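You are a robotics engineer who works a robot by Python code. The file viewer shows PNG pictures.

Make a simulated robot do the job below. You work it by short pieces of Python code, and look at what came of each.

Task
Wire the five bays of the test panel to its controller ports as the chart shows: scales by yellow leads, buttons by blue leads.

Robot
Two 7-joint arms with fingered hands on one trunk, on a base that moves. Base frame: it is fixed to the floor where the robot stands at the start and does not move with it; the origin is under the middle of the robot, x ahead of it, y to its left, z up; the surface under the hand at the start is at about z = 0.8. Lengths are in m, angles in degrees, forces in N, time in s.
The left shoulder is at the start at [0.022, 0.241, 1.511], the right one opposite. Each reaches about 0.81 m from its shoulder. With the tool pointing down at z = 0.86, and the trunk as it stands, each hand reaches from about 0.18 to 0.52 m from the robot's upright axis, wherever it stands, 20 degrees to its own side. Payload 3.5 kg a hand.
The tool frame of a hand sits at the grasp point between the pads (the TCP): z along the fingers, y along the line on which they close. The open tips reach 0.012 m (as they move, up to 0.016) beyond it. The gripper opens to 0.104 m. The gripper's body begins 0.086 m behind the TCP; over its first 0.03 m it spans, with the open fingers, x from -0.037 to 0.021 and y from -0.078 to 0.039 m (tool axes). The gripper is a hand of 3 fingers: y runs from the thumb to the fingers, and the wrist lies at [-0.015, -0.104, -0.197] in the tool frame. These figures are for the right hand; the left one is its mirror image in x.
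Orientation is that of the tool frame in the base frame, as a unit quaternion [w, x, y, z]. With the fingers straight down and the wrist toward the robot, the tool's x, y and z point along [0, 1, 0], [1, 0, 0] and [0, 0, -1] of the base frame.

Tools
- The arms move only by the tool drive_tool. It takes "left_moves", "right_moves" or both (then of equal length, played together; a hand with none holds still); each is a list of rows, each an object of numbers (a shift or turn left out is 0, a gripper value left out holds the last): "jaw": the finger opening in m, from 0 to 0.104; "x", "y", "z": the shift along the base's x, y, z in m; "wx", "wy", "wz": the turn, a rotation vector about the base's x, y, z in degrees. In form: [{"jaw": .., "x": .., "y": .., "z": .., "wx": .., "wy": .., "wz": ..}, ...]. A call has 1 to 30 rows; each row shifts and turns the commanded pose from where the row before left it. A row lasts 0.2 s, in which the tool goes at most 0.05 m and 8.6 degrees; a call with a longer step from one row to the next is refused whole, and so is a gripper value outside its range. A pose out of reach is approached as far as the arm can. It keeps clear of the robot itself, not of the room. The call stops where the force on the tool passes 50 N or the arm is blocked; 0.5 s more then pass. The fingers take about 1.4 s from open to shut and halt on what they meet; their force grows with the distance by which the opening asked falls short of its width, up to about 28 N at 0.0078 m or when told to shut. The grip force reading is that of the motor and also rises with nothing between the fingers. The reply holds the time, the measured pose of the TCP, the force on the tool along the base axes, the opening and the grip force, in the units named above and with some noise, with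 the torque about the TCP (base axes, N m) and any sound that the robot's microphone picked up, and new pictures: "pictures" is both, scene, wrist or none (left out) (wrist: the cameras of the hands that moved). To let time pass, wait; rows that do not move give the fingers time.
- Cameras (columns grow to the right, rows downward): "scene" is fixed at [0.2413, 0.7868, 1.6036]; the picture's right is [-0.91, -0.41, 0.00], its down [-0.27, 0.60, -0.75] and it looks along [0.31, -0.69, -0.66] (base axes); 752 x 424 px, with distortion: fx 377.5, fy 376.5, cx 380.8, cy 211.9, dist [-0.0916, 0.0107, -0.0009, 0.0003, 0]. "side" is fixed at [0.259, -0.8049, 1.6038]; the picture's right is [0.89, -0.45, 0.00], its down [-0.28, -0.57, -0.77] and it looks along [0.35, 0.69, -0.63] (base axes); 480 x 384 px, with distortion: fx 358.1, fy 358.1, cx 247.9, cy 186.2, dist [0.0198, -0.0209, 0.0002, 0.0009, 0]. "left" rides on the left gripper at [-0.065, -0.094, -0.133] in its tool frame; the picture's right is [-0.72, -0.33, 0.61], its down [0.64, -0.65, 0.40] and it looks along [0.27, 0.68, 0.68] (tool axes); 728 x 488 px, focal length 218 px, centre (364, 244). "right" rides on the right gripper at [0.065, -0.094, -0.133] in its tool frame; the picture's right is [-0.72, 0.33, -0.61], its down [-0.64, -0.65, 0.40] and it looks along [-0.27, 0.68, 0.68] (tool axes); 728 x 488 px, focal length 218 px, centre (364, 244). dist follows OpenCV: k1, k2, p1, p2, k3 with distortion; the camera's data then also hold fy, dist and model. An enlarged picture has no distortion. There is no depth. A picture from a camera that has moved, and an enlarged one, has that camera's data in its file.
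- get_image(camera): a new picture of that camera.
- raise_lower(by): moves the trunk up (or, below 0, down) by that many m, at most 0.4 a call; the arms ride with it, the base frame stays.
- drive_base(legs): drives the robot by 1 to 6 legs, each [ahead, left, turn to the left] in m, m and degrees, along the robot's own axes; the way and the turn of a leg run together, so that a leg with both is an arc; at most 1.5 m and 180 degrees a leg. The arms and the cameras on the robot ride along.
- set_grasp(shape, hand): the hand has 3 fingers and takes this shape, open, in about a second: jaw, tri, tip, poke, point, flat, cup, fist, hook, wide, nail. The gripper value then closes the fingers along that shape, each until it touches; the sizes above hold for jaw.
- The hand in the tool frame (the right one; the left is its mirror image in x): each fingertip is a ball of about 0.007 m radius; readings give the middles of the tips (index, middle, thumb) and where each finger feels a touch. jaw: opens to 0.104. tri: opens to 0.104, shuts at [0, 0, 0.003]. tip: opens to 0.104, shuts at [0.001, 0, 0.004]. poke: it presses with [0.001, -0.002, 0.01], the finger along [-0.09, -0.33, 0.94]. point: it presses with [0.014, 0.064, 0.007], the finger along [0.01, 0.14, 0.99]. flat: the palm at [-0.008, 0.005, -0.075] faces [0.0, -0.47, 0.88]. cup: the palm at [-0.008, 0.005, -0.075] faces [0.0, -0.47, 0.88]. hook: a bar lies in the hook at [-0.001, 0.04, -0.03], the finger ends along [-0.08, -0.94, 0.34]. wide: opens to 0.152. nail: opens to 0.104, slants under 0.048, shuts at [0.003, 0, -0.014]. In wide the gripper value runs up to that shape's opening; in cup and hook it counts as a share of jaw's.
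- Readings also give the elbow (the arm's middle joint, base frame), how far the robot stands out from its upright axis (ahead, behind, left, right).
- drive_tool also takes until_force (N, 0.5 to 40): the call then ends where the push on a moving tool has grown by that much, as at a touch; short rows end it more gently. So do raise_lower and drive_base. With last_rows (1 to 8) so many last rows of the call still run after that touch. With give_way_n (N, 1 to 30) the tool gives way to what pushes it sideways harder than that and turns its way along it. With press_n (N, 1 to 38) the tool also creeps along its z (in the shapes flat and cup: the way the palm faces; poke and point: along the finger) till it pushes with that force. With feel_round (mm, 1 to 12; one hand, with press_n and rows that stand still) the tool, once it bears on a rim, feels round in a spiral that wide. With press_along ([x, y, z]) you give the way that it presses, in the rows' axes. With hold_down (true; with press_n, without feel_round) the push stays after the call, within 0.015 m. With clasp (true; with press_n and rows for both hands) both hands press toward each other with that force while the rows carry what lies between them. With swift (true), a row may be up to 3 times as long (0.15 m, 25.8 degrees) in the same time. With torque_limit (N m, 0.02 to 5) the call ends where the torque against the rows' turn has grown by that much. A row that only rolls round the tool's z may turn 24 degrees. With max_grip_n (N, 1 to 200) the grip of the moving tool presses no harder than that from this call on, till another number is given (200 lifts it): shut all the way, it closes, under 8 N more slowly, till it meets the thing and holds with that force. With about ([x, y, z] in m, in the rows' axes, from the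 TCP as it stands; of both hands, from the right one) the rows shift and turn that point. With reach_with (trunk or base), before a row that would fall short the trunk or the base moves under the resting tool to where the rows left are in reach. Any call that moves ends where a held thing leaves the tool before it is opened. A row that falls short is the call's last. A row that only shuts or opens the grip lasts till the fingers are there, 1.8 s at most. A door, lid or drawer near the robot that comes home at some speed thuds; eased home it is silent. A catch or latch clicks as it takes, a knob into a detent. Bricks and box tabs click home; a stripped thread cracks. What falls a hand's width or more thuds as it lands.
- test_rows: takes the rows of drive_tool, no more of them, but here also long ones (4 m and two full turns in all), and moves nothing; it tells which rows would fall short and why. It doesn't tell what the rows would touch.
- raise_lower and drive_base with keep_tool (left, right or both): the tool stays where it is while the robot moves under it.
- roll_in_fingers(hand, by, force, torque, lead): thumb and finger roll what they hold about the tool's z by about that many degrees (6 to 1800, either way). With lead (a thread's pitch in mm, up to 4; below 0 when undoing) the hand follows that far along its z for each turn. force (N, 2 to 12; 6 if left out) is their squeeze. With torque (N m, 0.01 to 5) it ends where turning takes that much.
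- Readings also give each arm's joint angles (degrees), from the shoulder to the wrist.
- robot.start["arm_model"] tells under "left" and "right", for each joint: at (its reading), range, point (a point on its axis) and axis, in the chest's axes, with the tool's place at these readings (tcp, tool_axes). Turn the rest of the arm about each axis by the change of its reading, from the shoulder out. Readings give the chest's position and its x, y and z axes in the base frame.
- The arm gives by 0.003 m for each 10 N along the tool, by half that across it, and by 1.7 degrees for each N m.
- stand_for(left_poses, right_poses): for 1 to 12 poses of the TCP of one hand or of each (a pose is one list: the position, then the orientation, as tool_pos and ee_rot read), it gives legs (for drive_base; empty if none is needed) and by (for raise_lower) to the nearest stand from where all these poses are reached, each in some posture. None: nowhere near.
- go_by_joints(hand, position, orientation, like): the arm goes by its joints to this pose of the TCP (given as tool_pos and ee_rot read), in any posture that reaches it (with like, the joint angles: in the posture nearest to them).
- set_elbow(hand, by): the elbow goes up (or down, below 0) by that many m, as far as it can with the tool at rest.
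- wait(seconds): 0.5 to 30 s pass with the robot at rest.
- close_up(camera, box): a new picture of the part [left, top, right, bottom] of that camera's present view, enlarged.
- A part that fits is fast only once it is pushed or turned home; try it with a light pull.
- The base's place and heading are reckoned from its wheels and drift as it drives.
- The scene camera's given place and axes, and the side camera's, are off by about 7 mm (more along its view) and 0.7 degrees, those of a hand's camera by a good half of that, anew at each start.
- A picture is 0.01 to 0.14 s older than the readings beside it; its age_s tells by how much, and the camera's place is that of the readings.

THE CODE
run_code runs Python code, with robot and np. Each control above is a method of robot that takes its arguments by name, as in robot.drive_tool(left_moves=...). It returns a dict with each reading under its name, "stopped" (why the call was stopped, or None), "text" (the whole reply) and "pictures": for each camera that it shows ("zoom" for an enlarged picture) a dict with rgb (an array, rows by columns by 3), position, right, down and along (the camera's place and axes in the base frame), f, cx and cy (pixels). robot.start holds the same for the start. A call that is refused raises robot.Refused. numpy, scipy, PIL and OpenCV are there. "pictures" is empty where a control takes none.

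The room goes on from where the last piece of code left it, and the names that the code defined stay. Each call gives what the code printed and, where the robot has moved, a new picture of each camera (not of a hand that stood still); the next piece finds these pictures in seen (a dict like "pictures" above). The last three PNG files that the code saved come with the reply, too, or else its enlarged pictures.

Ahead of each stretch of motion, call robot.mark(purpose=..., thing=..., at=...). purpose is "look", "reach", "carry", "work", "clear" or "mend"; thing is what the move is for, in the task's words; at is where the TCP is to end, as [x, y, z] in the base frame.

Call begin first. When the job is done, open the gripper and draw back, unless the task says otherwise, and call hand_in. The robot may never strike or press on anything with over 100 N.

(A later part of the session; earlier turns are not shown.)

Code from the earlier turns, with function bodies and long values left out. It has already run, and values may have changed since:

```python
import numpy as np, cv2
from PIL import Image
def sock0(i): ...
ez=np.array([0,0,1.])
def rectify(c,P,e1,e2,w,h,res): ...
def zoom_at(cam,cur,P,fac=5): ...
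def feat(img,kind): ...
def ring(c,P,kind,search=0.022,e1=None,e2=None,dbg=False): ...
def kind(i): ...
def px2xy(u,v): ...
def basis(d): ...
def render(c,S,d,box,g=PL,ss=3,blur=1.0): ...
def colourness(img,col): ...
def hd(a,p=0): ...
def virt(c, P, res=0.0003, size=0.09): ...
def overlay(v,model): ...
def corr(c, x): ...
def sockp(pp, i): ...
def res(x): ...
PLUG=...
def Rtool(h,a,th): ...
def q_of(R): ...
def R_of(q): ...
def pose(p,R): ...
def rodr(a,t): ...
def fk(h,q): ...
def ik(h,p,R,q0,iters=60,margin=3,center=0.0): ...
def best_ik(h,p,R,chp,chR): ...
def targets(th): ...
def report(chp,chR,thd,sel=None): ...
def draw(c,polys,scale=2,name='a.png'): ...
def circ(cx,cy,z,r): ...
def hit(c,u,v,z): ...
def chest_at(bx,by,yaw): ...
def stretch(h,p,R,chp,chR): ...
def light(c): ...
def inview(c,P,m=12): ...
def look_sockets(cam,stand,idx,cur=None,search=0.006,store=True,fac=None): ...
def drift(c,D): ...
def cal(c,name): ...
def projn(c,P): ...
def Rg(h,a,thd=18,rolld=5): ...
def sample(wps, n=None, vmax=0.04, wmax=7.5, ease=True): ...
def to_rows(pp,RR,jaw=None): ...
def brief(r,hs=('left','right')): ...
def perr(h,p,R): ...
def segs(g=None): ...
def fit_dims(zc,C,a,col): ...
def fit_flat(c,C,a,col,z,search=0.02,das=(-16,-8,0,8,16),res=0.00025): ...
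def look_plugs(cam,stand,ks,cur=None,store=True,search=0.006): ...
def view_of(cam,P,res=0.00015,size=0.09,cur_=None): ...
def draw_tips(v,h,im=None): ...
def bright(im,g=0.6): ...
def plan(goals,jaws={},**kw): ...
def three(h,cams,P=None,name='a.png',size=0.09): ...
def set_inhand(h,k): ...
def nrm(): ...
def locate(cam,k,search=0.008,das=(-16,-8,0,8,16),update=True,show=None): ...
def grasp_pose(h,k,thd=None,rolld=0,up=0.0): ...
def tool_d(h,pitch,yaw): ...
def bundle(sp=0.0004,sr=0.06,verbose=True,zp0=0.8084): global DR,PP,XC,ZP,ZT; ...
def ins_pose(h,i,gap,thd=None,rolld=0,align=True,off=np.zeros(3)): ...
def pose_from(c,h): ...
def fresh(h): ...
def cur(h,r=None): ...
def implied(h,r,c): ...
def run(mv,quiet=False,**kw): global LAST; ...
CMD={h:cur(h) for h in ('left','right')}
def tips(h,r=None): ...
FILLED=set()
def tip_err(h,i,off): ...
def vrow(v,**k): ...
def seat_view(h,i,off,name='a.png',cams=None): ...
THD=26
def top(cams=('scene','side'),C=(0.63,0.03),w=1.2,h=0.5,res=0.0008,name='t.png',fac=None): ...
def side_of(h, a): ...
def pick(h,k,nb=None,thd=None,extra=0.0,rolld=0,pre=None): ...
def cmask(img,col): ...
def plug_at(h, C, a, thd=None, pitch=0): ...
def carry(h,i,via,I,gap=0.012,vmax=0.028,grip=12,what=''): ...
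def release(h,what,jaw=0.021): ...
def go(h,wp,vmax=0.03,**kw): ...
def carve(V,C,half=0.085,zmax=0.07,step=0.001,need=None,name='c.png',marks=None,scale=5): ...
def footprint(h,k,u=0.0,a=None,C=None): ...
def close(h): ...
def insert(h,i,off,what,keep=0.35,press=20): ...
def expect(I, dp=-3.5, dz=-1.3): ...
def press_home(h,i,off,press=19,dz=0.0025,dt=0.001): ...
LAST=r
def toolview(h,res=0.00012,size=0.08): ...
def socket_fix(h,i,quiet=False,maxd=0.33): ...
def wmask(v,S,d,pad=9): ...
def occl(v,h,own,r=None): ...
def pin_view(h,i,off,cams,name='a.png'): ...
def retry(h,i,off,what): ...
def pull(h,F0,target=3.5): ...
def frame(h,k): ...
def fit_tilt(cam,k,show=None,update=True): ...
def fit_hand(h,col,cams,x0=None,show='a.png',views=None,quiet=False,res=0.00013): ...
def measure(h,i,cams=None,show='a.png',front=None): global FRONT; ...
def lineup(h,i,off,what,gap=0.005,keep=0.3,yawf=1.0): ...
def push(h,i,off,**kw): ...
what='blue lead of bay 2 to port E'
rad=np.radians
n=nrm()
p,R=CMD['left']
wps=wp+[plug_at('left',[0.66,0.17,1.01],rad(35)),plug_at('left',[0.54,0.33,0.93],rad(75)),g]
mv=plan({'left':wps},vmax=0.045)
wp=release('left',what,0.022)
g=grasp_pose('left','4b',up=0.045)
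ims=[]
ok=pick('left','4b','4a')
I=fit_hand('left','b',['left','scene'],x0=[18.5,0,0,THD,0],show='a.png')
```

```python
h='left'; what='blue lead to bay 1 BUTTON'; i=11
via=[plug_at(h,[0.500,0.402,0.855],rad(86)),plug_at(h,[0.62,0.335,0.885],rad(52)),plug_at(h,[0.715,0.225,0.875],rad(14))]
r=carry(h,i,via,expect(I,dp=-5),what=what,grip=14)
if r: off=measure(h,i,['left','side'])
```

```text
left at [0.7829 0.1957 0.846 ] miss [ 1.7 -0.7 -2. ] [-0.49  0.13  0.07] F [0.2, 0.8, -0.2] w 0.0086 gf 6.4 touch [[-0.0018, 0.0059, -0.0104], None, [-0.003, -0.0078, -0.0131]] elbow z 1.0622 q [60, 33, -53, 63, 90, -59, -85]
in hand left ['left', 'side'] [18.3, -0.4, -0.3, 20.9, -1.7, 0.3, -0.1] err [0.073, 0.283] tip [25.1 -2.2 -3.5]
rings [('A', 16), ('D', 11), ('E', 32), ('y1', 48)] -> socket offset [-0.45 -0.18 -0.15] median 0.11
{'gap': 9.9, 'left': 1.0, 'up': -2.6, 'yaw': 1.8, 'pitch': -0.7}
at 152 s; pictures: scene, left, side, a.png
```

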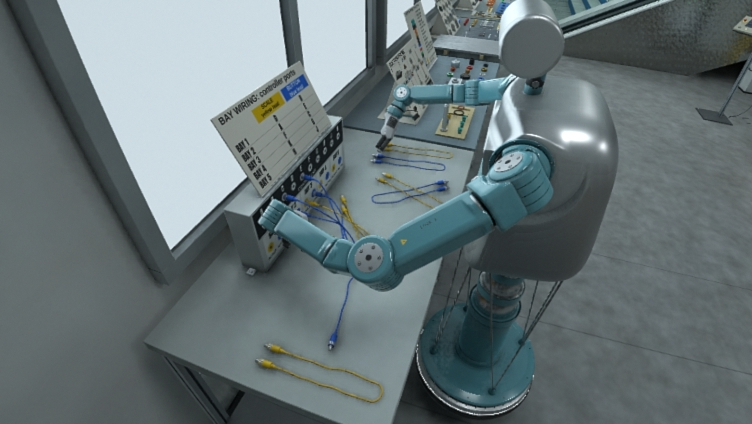

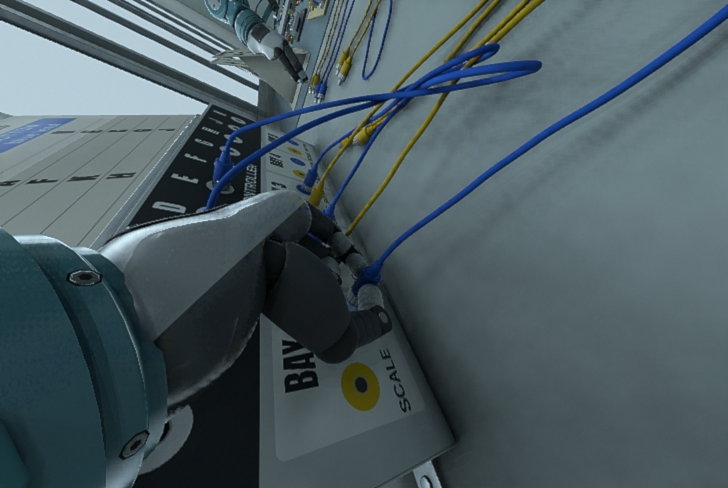

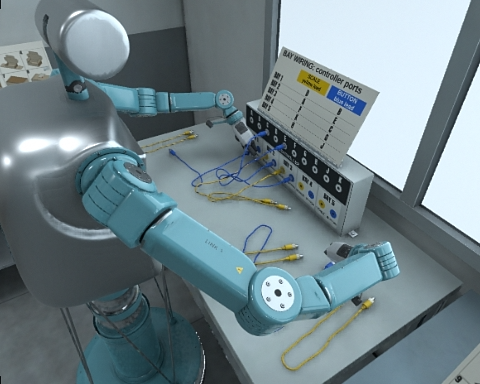

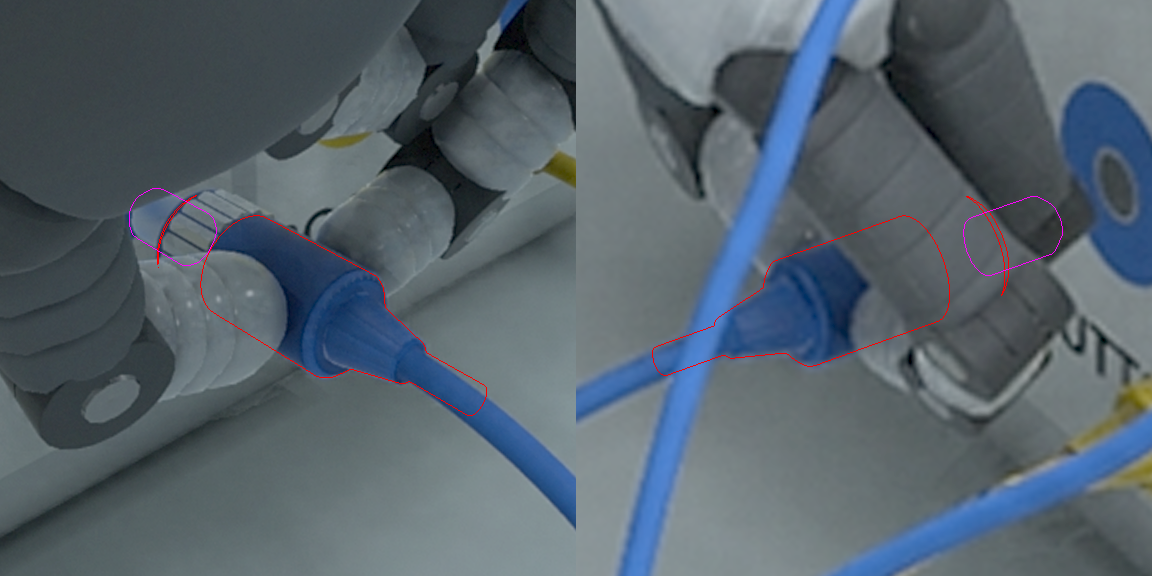

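```python
lineup(h,i,off,what); print(LAST['left_grip_width'],LAST['left_gripper_force'],LAST['left_force'])
off=measure(h,i,['left','side'],front=0.0065)
three(h,['left','right','scene'],name='b.png')
```

```text
0.0086 7.2 [0.4, -0.3, -0.2]
in hand left ['left', 'side'] [18.7, -0.4, -1.0, 20.7, -0.5, 0.4, 0.0] err [0.077, 0.295] tip [25.3 -1.2 -2.9]
rings [('A', 17), ('E', 33), ('y1', 48)] -> socket offset [-0.43  1.88 -0.36] median 0.09
{'gap': 5.7, 'left': -0.1, 'up': 0.5, 'yaw': -1.1, 'pitch': 0.3}
at 153 s; pictures: scene, left, side, a.png, b.png
```

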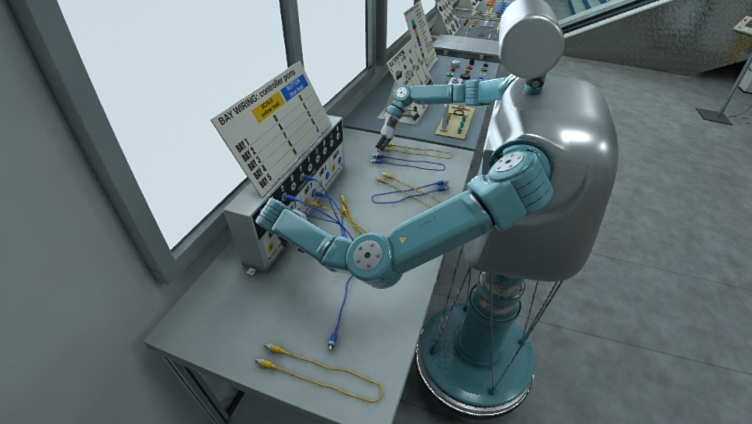

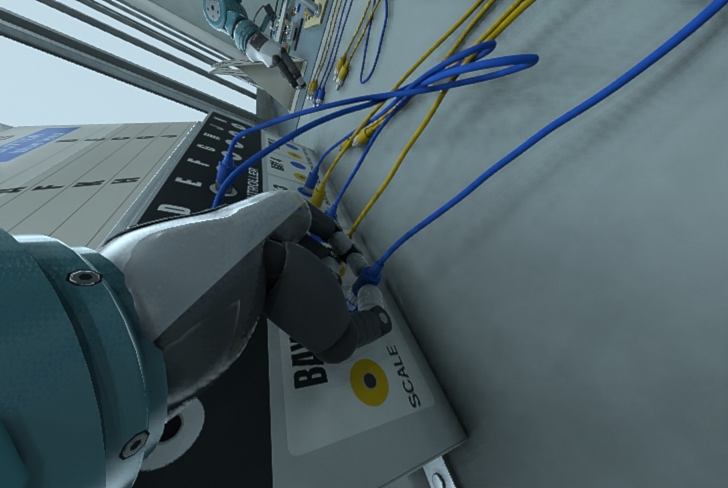

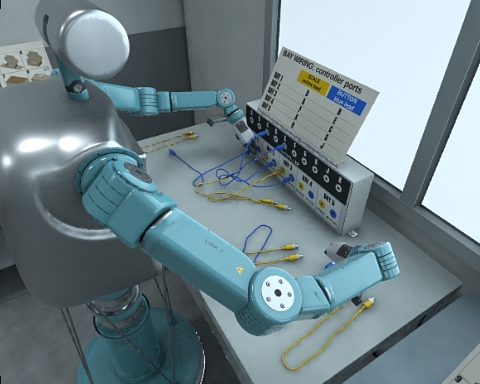

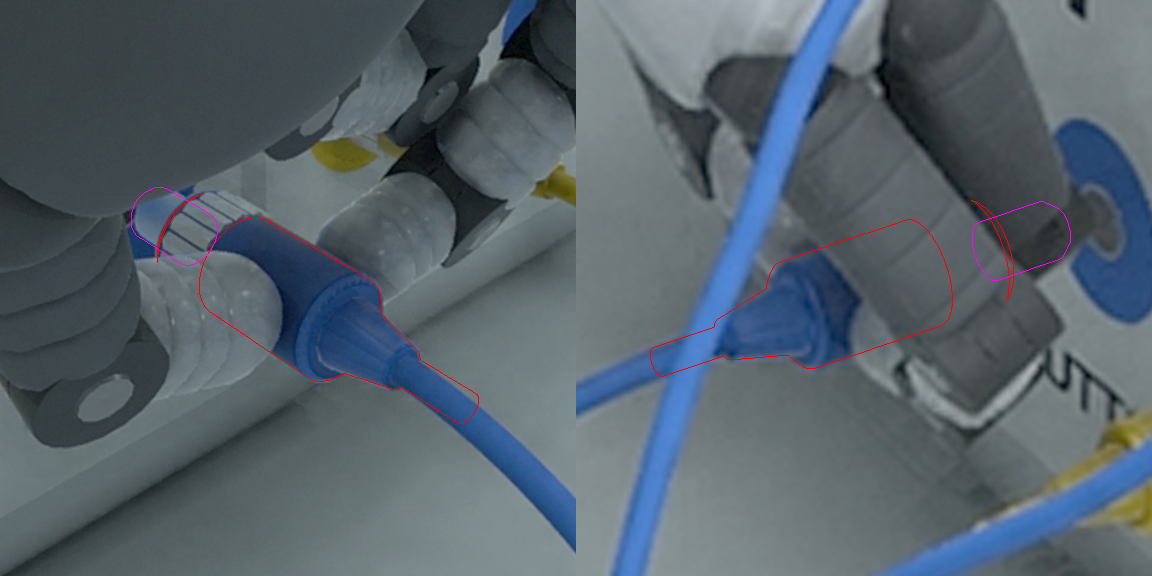

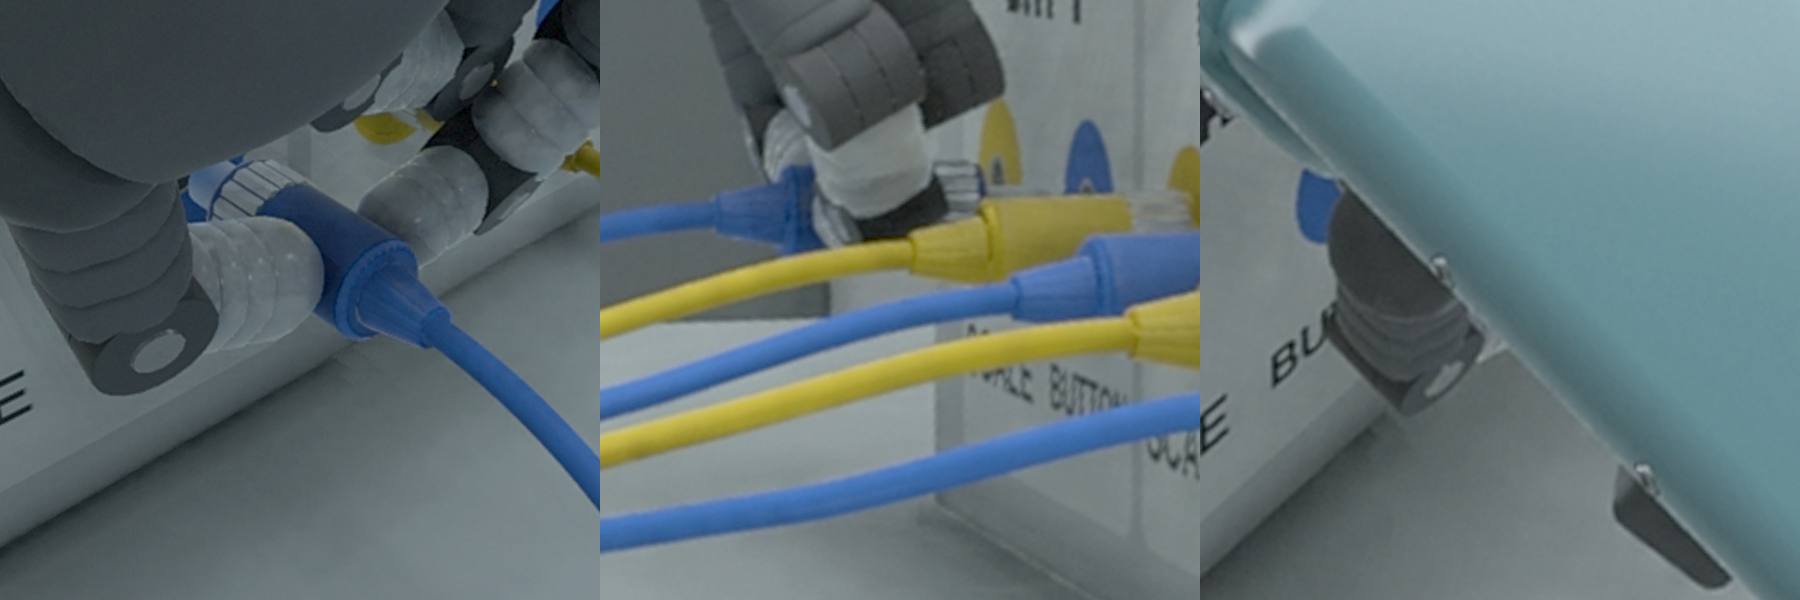

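```python
def push1(h,i,off,f=6,grip=16):
    n=nrm(); l=np.cross(ez,n); e=tip_err(h,i,off); c=(-e['left']*l-e['up']*ez)*0.001; gap=e['gap']*0.001
    rows=[vrow(c+max(0,gap-0.004)*n)]+[vrow(0.002*n)]*8
    r=run({h+'_moves':rows},until_force=f,max_grip_n=grip); e=tip_err(h,i,off); print({k:float(v) for k,v in e.items()})
    return e['gap']<-4.0
print(push1(h,i,off))
seat_view(h,i,off,name='b.png',cams=['left','right','side'])
```

```text
left at [0.7994 0.199  0.8497] miss [-4.9 -1.3  1.1] [ 0.01  0.03 -0.06] F [0.4, -0.2, -0.6] w 0.0083 gf 16.4 touch [[-0.0008, 0.0065, -0.0102], None, [-0.0016, -0.0072, -0.0114]] elbow z 1.0661 q [62, 29, -53, 55, 91, -62, -91]
  > stopped in row 9 (left hand): the force on the tool changed by as much as was asked; the commanded pose now lies on the row's line, as far along as the tool got
{'gap': -7.0, 'left': -0.9, 'up': 1.1, 'yaw': -1.2, 'pitch': 0.3}
True
at 155 s; pictures: scene, left, side, b.png
```

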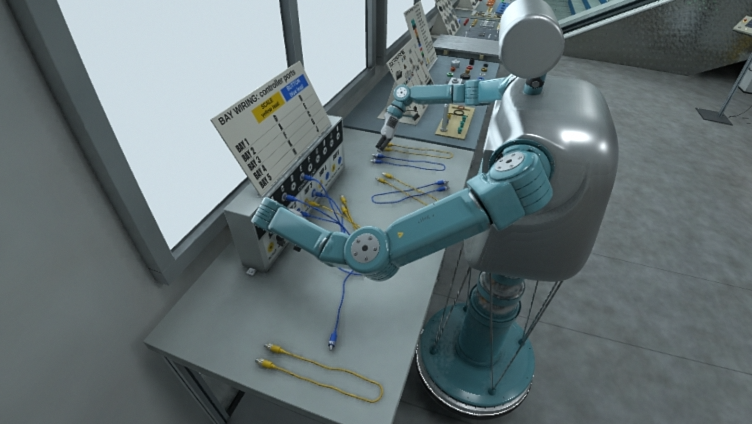

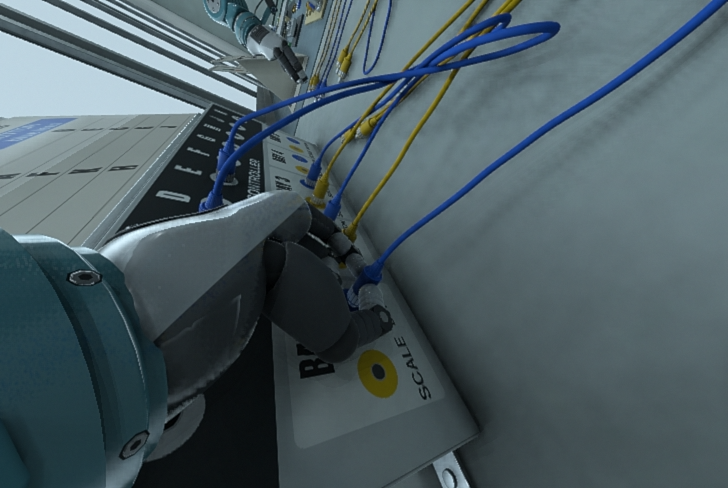

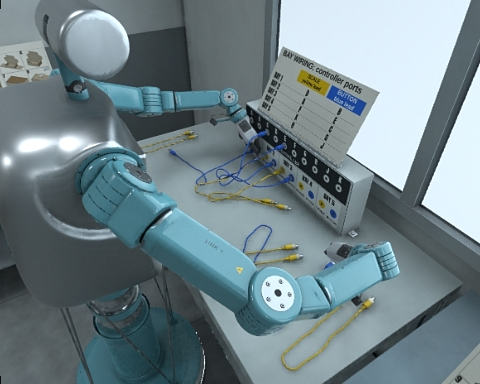

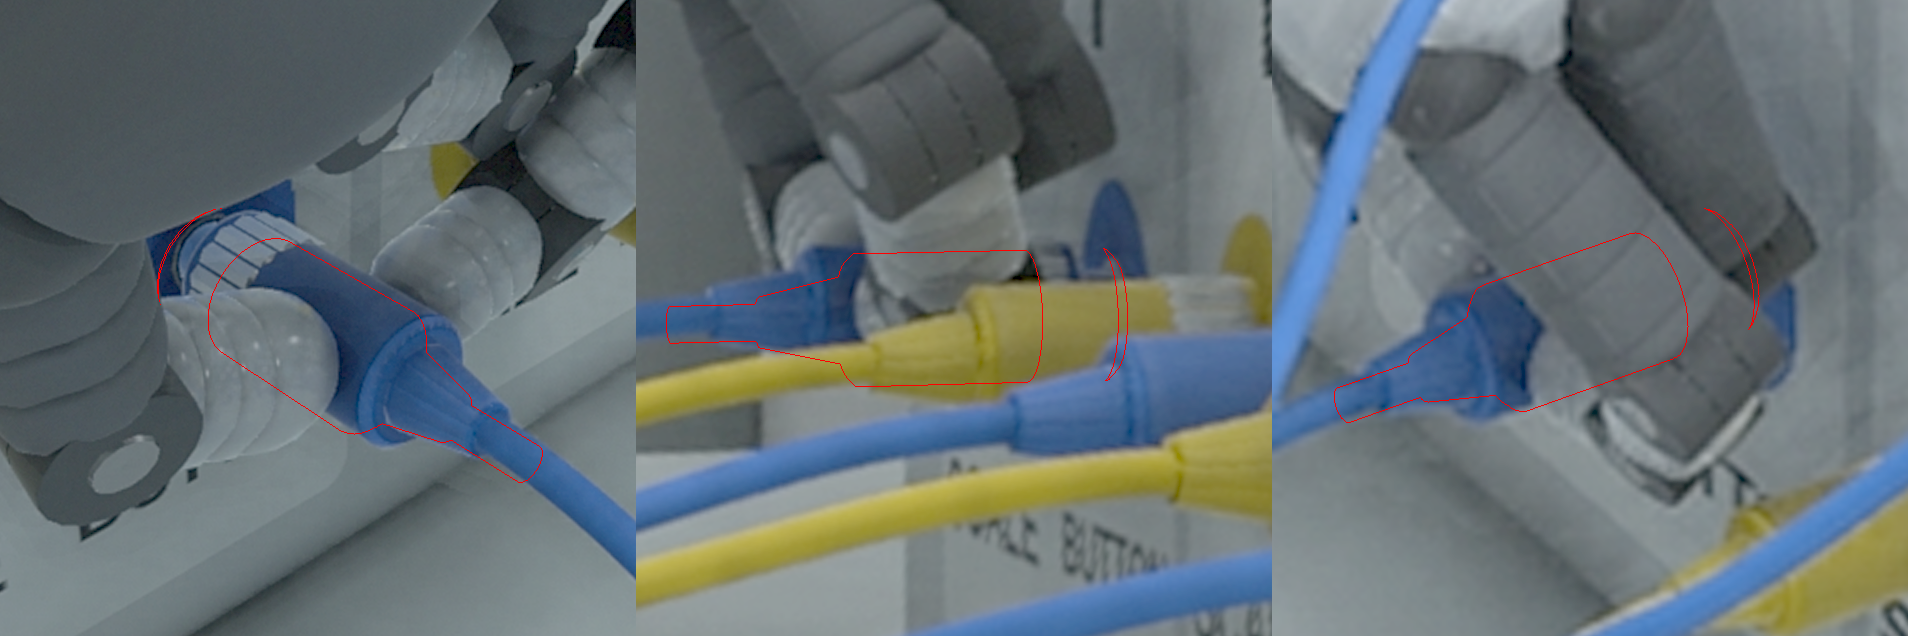

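```python
ok=press_home(h,i,off); print(ok,FILLED)
seat_view(h,i,off,name='b.png',cams=['left','right','side'])
FRONT=-0.001
f,im=locate('scene','4a',search=0.012,das=(-12,-6,0,6,12),show='a.png')
```

```text
left at [0.8093 0.1993 0.8501] miss [10.  -0.7 -2.1] [ 0.07  0.43 -0.18] F [-10.7, -3.38, -2.28] w 0.0089 gf 24.1 touch [[-0.0014, 0.0061, -0.01], None, [-0.0033, -0.0079, -0.0101]] elbow z 1.0759 q [64, 27, -52, 49, 91, -63, -94]
  > heard: snap
[-12.5, -2.7, -3.9] [0.03, -0.11, -0.02] {'gap': np.float64(-16.9), 'left': np.float64(-1.5), 'up': np.float64(1.4), 'yaw': np.float64(-1.4), 'pitch': np.float64(-0.2)}
pull 2.8 w 0.0079
True {2, 4, 11, 12, 13, 14, 15}
4a scene C [0.5345 0.4033 0.8084] moved [ 3.4 -2.9] a 107.5 err 0.07
at 158 s; pictures: scene, left, side, b.png, a.png
```

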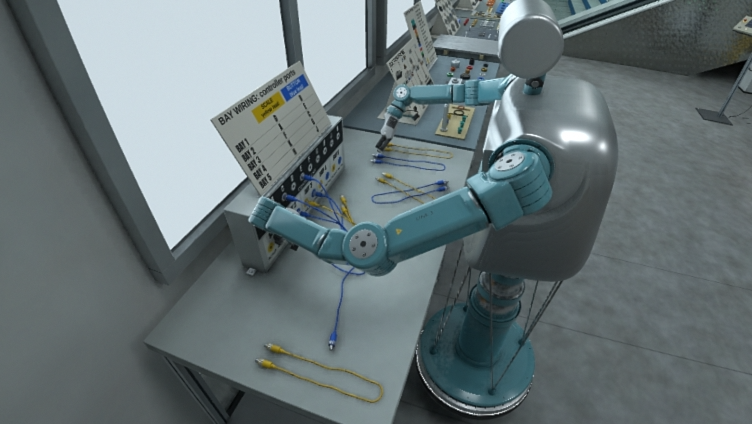

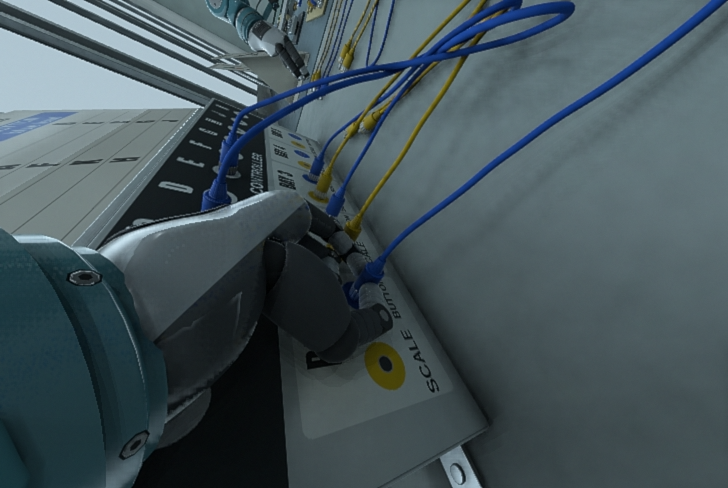

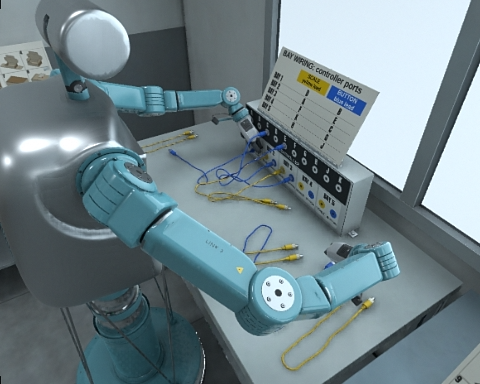

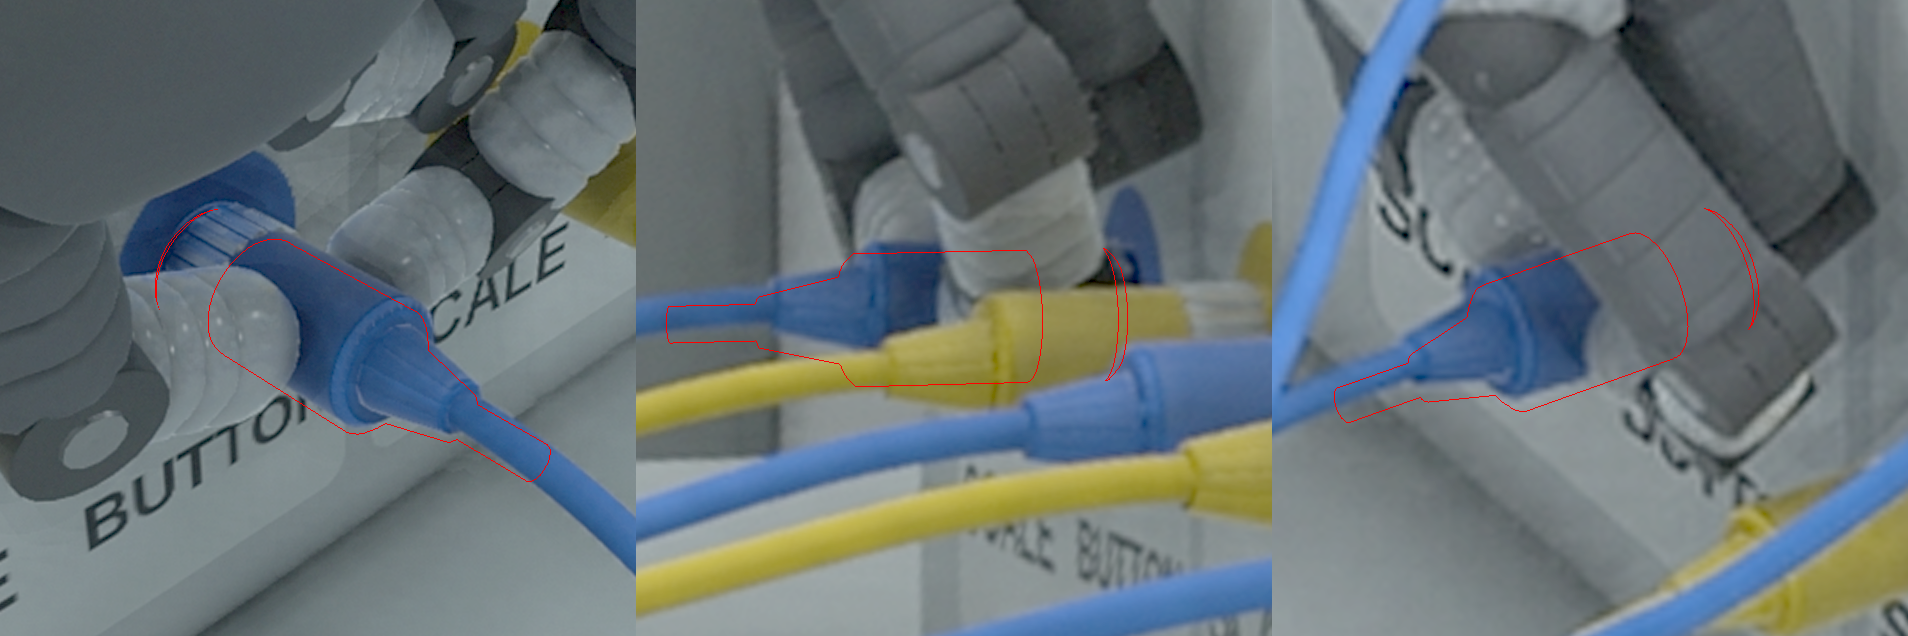

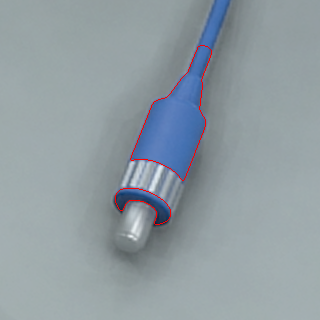

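```python
n=nrm(); l=np.cross(ez,n); p,R=CMD['left']
g=grasp_pose('left','4a',up=0.045)
mid=[plug_at('left',[0.66,0.30,0.91],rad(45))]
wp0=[(p-0.008*n+0.014*ez,R),(p-0.035*n+0.036*ez+0.012*l,R)]
t=robot.test_rows(**plan({'left':wp0+mid+[g,grasp_pose('left','4a')]},vmax=0.042))['text']; print(t)
if 'every row is in reach' in t:
    release('left',what,0.022)
    robot.mark(purpose='reach',thing='other plug of the blue lead of bay 1',at=grasp_pose('left','4a')[0].tolist())
    r=go('left',wp0+mid+[g],vmax=0.042)
    FRONT=-0.001
    f,im=locate('left','4a',search=0.005,das=(-6,0,6),show='a.png')
```

```text
every row is in reach
left fingertips at the last pose, as now bent (base frame): [[0.546, 0.402, 0.809], [0.536, 0.389, 0.855], [0.523, 0.394, 0.81]]
left at [0.531  0.4075 0.8414] miss [-2.6 -0.  -0.1] [ 0.16 -0.18  0.18] F [0.2, -0.5, 1.0] w 0.0225 gf 0.1 touch None elbow z 1.112 q [14, 75, -41, 128, 11, -80, 63]
4a left C [0.5351 0.4028 0.8084] moved [ 0.6 -0.5] a 108.0 err 0.1
at 163 s; pictures: scene, left, side, a.png
```

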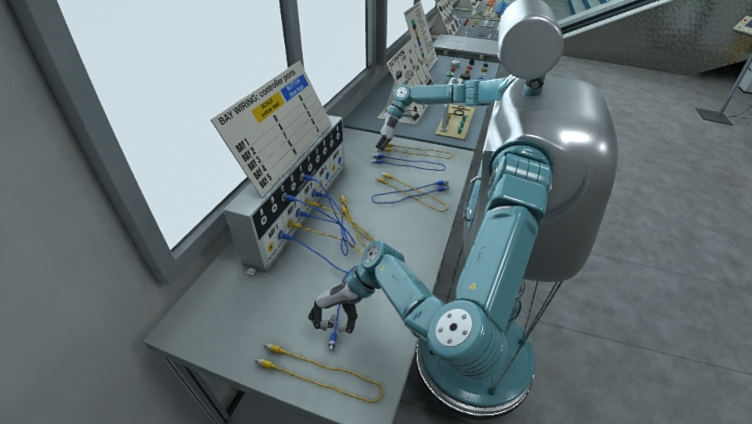

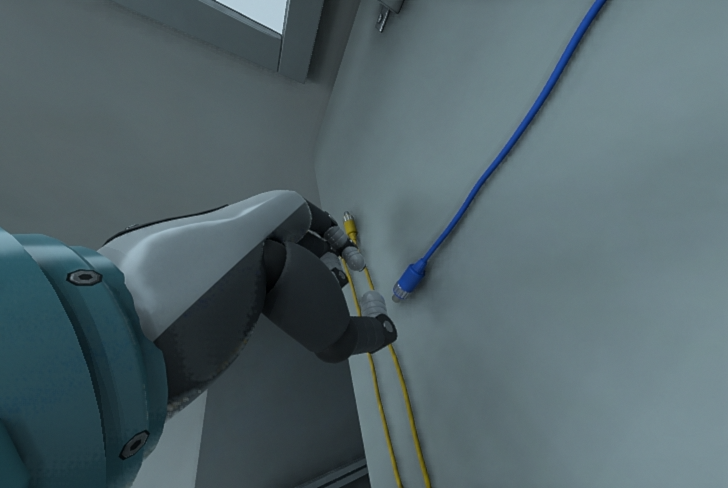

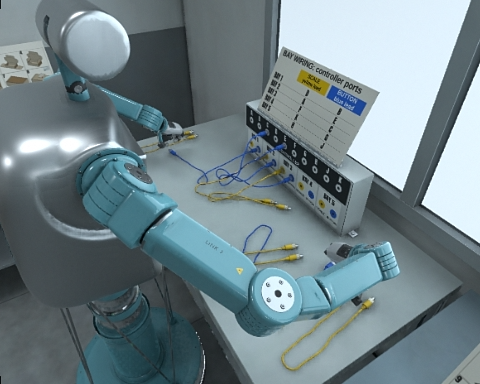

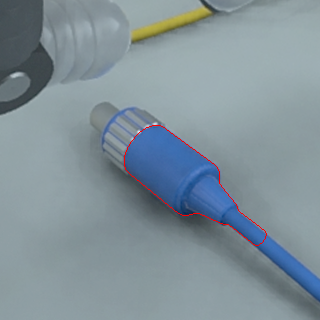

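```python
def good(I):
    x=I['x']; return abs(x[0]-18.5)<3 and -1.5<x[2]<3.5 and abs(x[3]-THD)<5 and abs(x[4])<6 and I['errs'][0]<0.2
h='left'; what='blue lead of bay 1 to port B'; i=1
ok=pick(h,'4a'); print(ok)
I=fit_hand(h,'b',['left','scene'],x0=[18.5,0,0,THD,0],show='b.png')
if ok and good(I):
    via=[plug_at(h,[0.548,0.396,0.86],rad(98)),plug_at(h,[0.635,0.33,0.935],rad(56)),plug_at(h,[0.72,0.225,0.965],rad(14))]
    r=carry(h,i,via,expect(I,dp=-6),what=what,grip=14)
    if r: off=measure(h,i,['left','right'])
```

```text
left at [0.5335 0.4072 0.7992] miss [-0.6  0.1  0.6] [ 0.03  0.4  -0.33] F [0.3, -0.2, 0.0] w 0.0225 gf 0.0 touch None elbow z 1.0831 q [13, 69, -43, 121, 6, -77, 62]
left at [0.5338 0.4064 0.7946] miss [ 0.3 -0.8 -4.5] [-0.04 -0.1   0.08] F [-0.07, 0.15, 1.56] w 0.011 gf 6.6 touch [[-0.0031, 0.0061, -0.0103], None, [-0.0024, -0.0079, -0.0138]] elbow z 1.0837 q [12, 68, -43, 120, 5, -76, 62]
tips over table [5. 8.]
True
in hand left ['left', 'scene'] [18.2, 0.2, 0.5, 23.9, -2.9, -1.4, 0.6] err [0.102, 0.451] tip [24.6 -1.8 -2.9]
left at [0.7819 0.196  0.9466] miss [ 1.7 -0.3 -2. ] [-0.16 -0.27  0.04] F [0.2, -0.5, -1.1] w 0.009 gf 13.8 touch [[-0.0011, 0.0065, -0.0104], None, [-0.0018, -0.0082, -0.0129]] elbow z 1.0949 q [67, 34, -48, 69, 89, -74, -78]
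in hand left ['left', 'right'] [17.8, -0.2, 0.4, 16.4, -3.1, 1.3, 1.2] err [0.149, 0.426] tip [25.4 -2.8 -6.5]
rings [('A', 48), ('y1', 48), ('b1', 37), ('y2', 37), ('b2', 30)] -> socket offset [1.65 0.16 0.33] median 0.09
{'gap': 12.9, 'left': 0.7, 'up': -0.3, 'yaw': 0.2, 'pitch': 1.7}
at 172 s; pictures: scene, left, side, b.png, a.png
```

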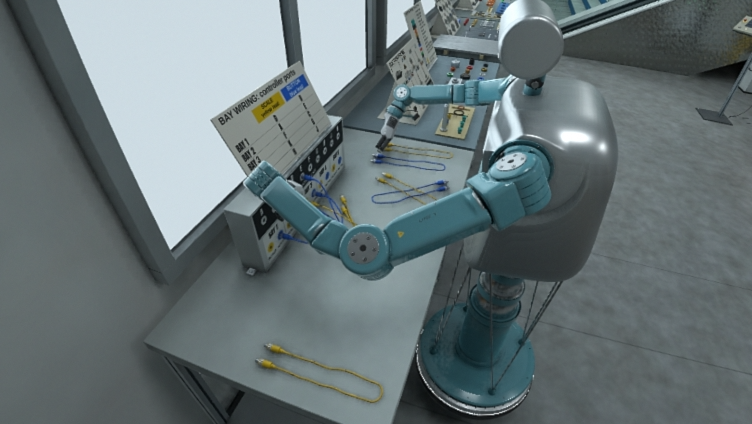

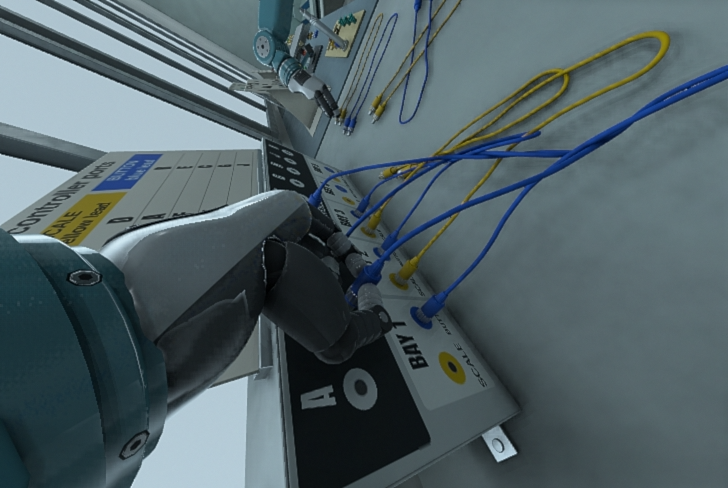

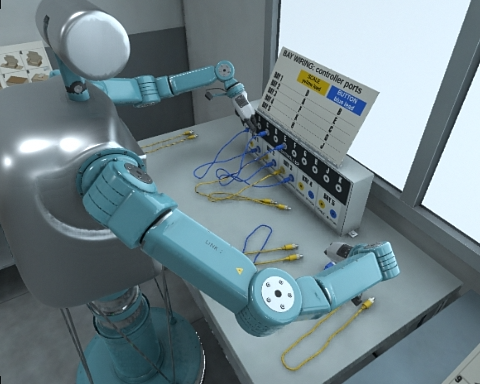

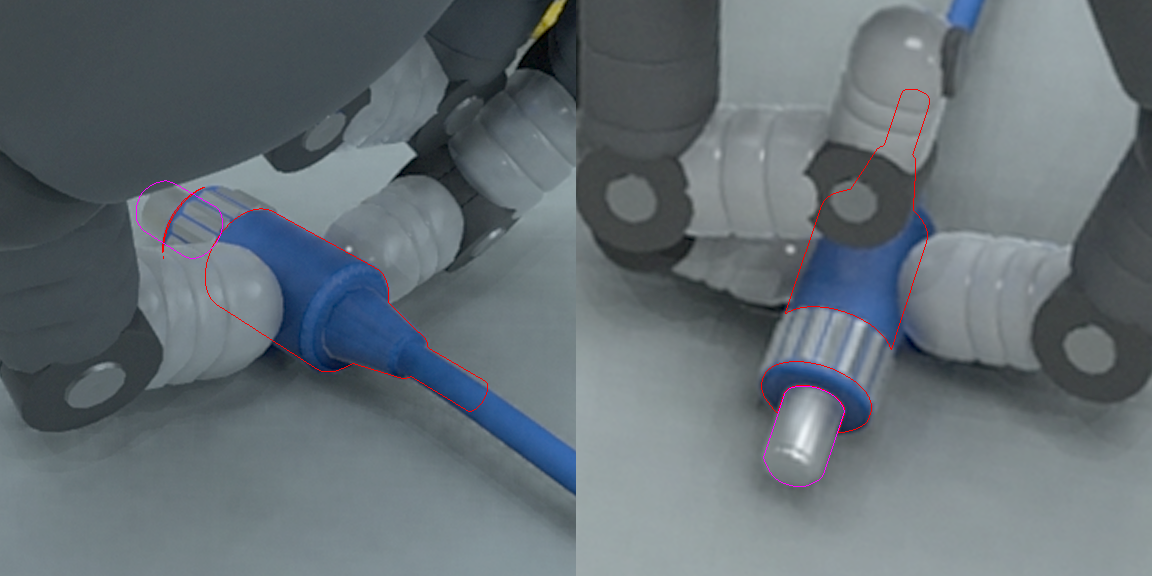

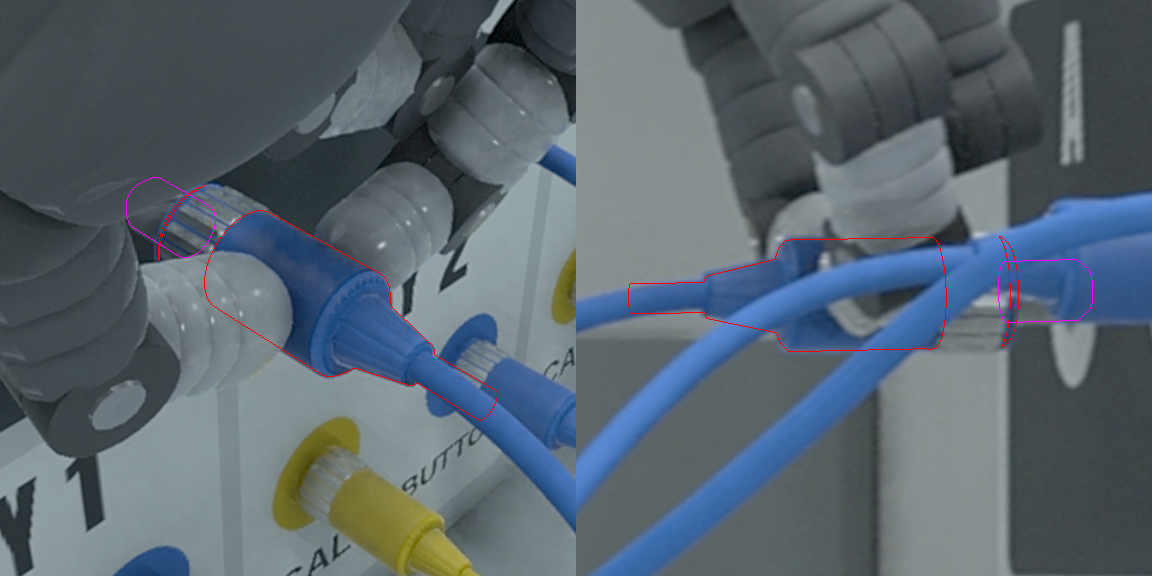

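```python
off=measure(h,i,['left','side'],show='b.png')
lineup(h,i,off,what); print(LAST['left_grip_width'],LAST['left_gripper_force'],LAST['left_force'])
off=measure(h,i,['left','side'])
```

```text
in hand left ['left', 'side'] [17.7, -0.1, 0.4, 16.6, -2.7, -0.6, 1.2] err [0.15, 0.043] tip [25.4 -2.6 -6.4]
rings [('A', 48), ('y1', 48), ('b1', 37), ('y2', 37), ('b2', 31)] -> socket offset [1.65 0.17 0.34] median 0.09
{'gap': 12.9, 'left': 0.4, 'up': -0.5, 'yaw': -0.2, 'pitch': 1.5}
0.0082 15.8 [0.3, 0.5, -0.9]
in hand left ['left', 'side'] [18.3, -0.5, 0.0, 15.5, -1.5, -0.0, 1.1] err [0.146, 0.046] tip [26.  -1.7 -6.5]
rings [('A', 48), ('y1', 48), ('b1', 37), ('y2', 36), ('b2', 27)] -> socket offset [0.76 0.4  0.65] median 0.1
{'gap': 3.8, 'left': 0.3, 'up': 0.3, 'yaw': -1.3, 'pitch': 1.5}
at 173 s; pictures: scene, left, side, b.png, a.png
```

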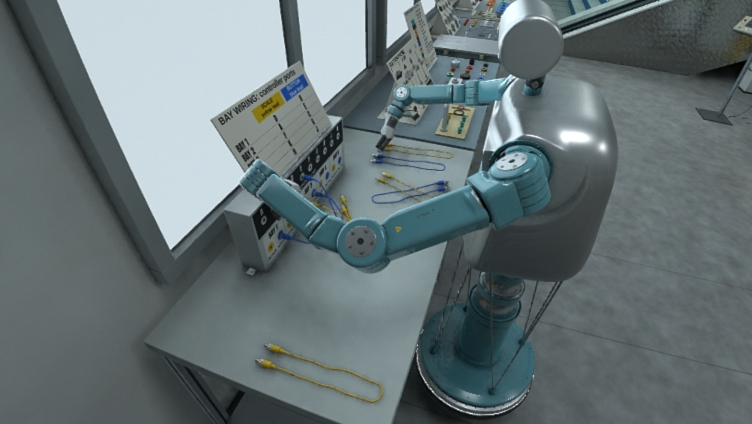

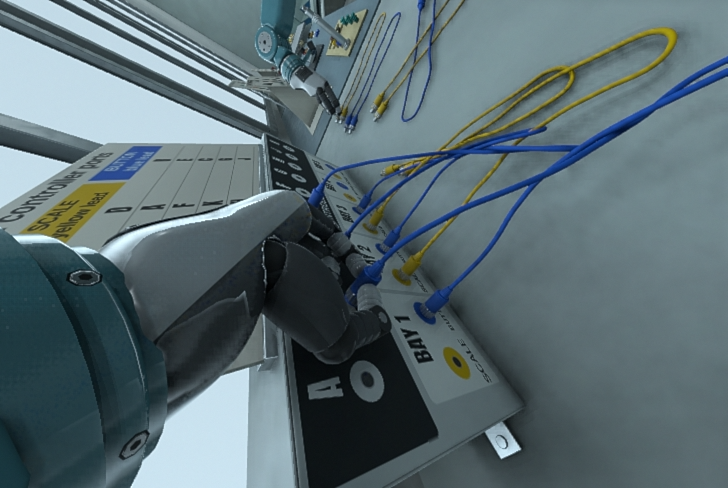

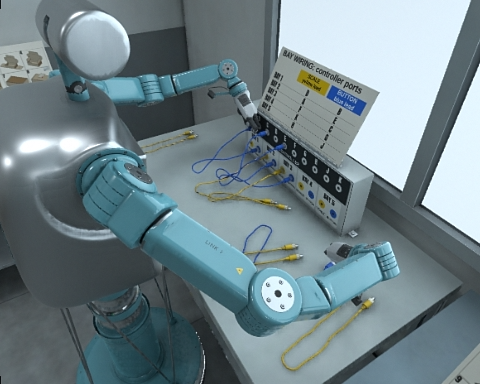

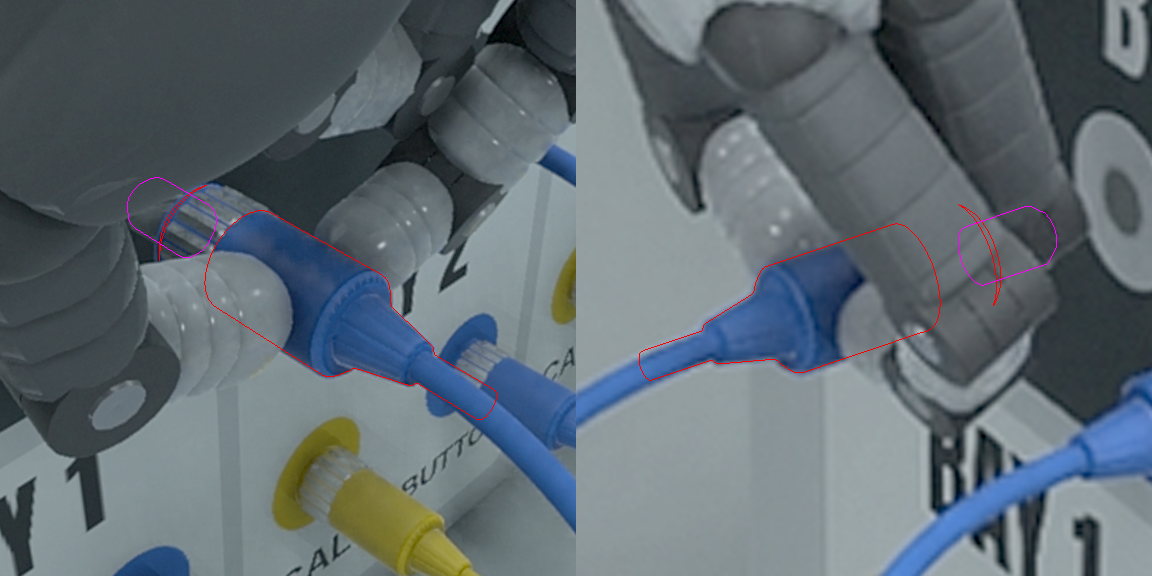

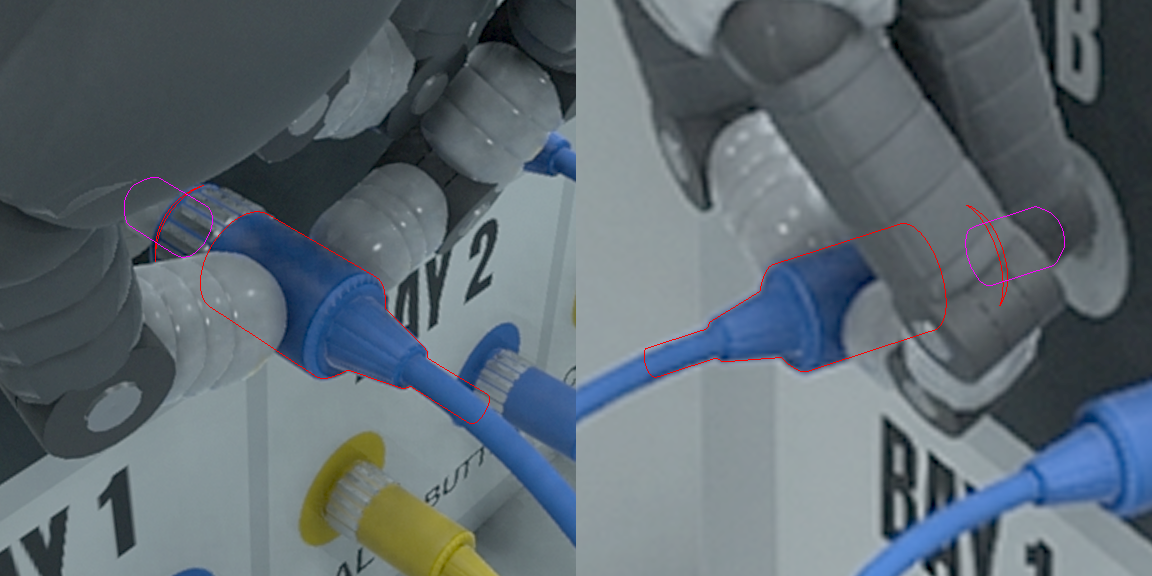

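```python
ok=push(h,i,off); print(ok,FILLED)
seat_view(h,i,off,name='b.png',cams=['left','side'])
n=nrm(); l=np.cross(ez,n); p,R=CMD['left']
wp0=[(p-0.008*n+0.014*ez,R),(p-0.035*n+0.036*ez+0.012*l,R)]
for k in ['1a','1b']:
  for thd in (26,30):
    g=grasp_pose('left',k,thd=thd,up=0.045); g0=grasp_pose('left',k,thd=thd); g1=(g0[0]+0.008*side_of('left',PLUG[k]['a'])-0.004*ez,g0[1])
    t=robot.test_rows(**plan({'left':wp0+[plug_at('left',[0.69,0.36,0.95],rad(6)),g,g0,g1]},vmax=0.042))['text']; print(k,thd,t)
```

```text
left at [0.7987 0.1986 0.9493] miss [-6.6 -0.1  1.8] [ 0.07 -0.12  0.05] F [-0.6, -0.7, -0.1] w 0.0081 gf 15.8 touch [[-0.0017, 0.0062, -0.0109], None, [-0.0022, -0.0079, -0.0136]] elbow z 1.1064 q [71, 30, -48, 60, 89, -76, -81]
  > stopped in row 8 (left hand): the force on the tool changed by as much as was asked; the commanded pose now lies on the row's line, as far along as the tool got
{'gap': -5.6, 'left': 0.4, 'up': 1.9, 'yaw': -1.3, 'pitch': 1.6}
left at [0.8054 0.1979 0.9479] miss [ 6.8 -1.7 -3.9] [ 0.12  0.61 -0.33] F [-10.63, -3.16, -3.24] w 0.0081 gf 24.5 touch [[-0.0007, 0.0056, -0.0105], None, [-0.0033, -0.0077, -0.0132]] elbow z 1.1126 q [72, 28, -48, 55, 89, -77, -84]
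  > heard: snap
[-13.5, -2.5, -4.1] [0.02, -0.13, -0.01] {'gap': np.float64(-12.4), 'left': np.float64(-1.0), 'up': np.float64(0.2), 'yaw': np.float64(-1.6), 'pitch': np.float64(1.0)}
pull 3.6 w 0.008
True {1, 2, 4, 11, 12, 13, 14, 15}
1a 26 left hand would fall short: row 14 (row 14: the arm is stretched; short by 0.011 m and 0.0 degrees; the last pose is in reach with the trunk moved by -0.1 m; with reach_with the robot looks for a place from which the rows are in reach)
left fingertips at the last pose, as now bent (base frame): [[0.636, 0.518, 0.807], [0.625, 0.529, 0.851], [0.633, 0.541, 0.808]]
1a 30 left hand would fall short: row 14 (row 14: the arm is stretched; short by 0.004 m and 0.0 degrees; the last pose is in reach with the trunk moved by -0.1 m; with reach_with the robot looks for a place from which the rows are in reach)
left fingertips at the last pose, as now bent (base frame): [[0.636, 0.518, 0.807], [0.622, 0.529, 0.85], [0.633, 0.541, 0.808]]
1b 26 every row is in reach
left fingertips at the last pose, as now bent (base frame): [[0.64, 0.478, 0.807], [0.629, 0.489, 0.851], [0.637, 0.501, 0.808]]
1b 30 every row is in reach
left fingertips at the last pose, as now bent (base frame): [[0.64, 0.478, 0.807], [0.626, 0.489, 0.85], [0.637, 0.501, 0.808]]
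at 178 s; pictures: scene, left, side, b.png
```

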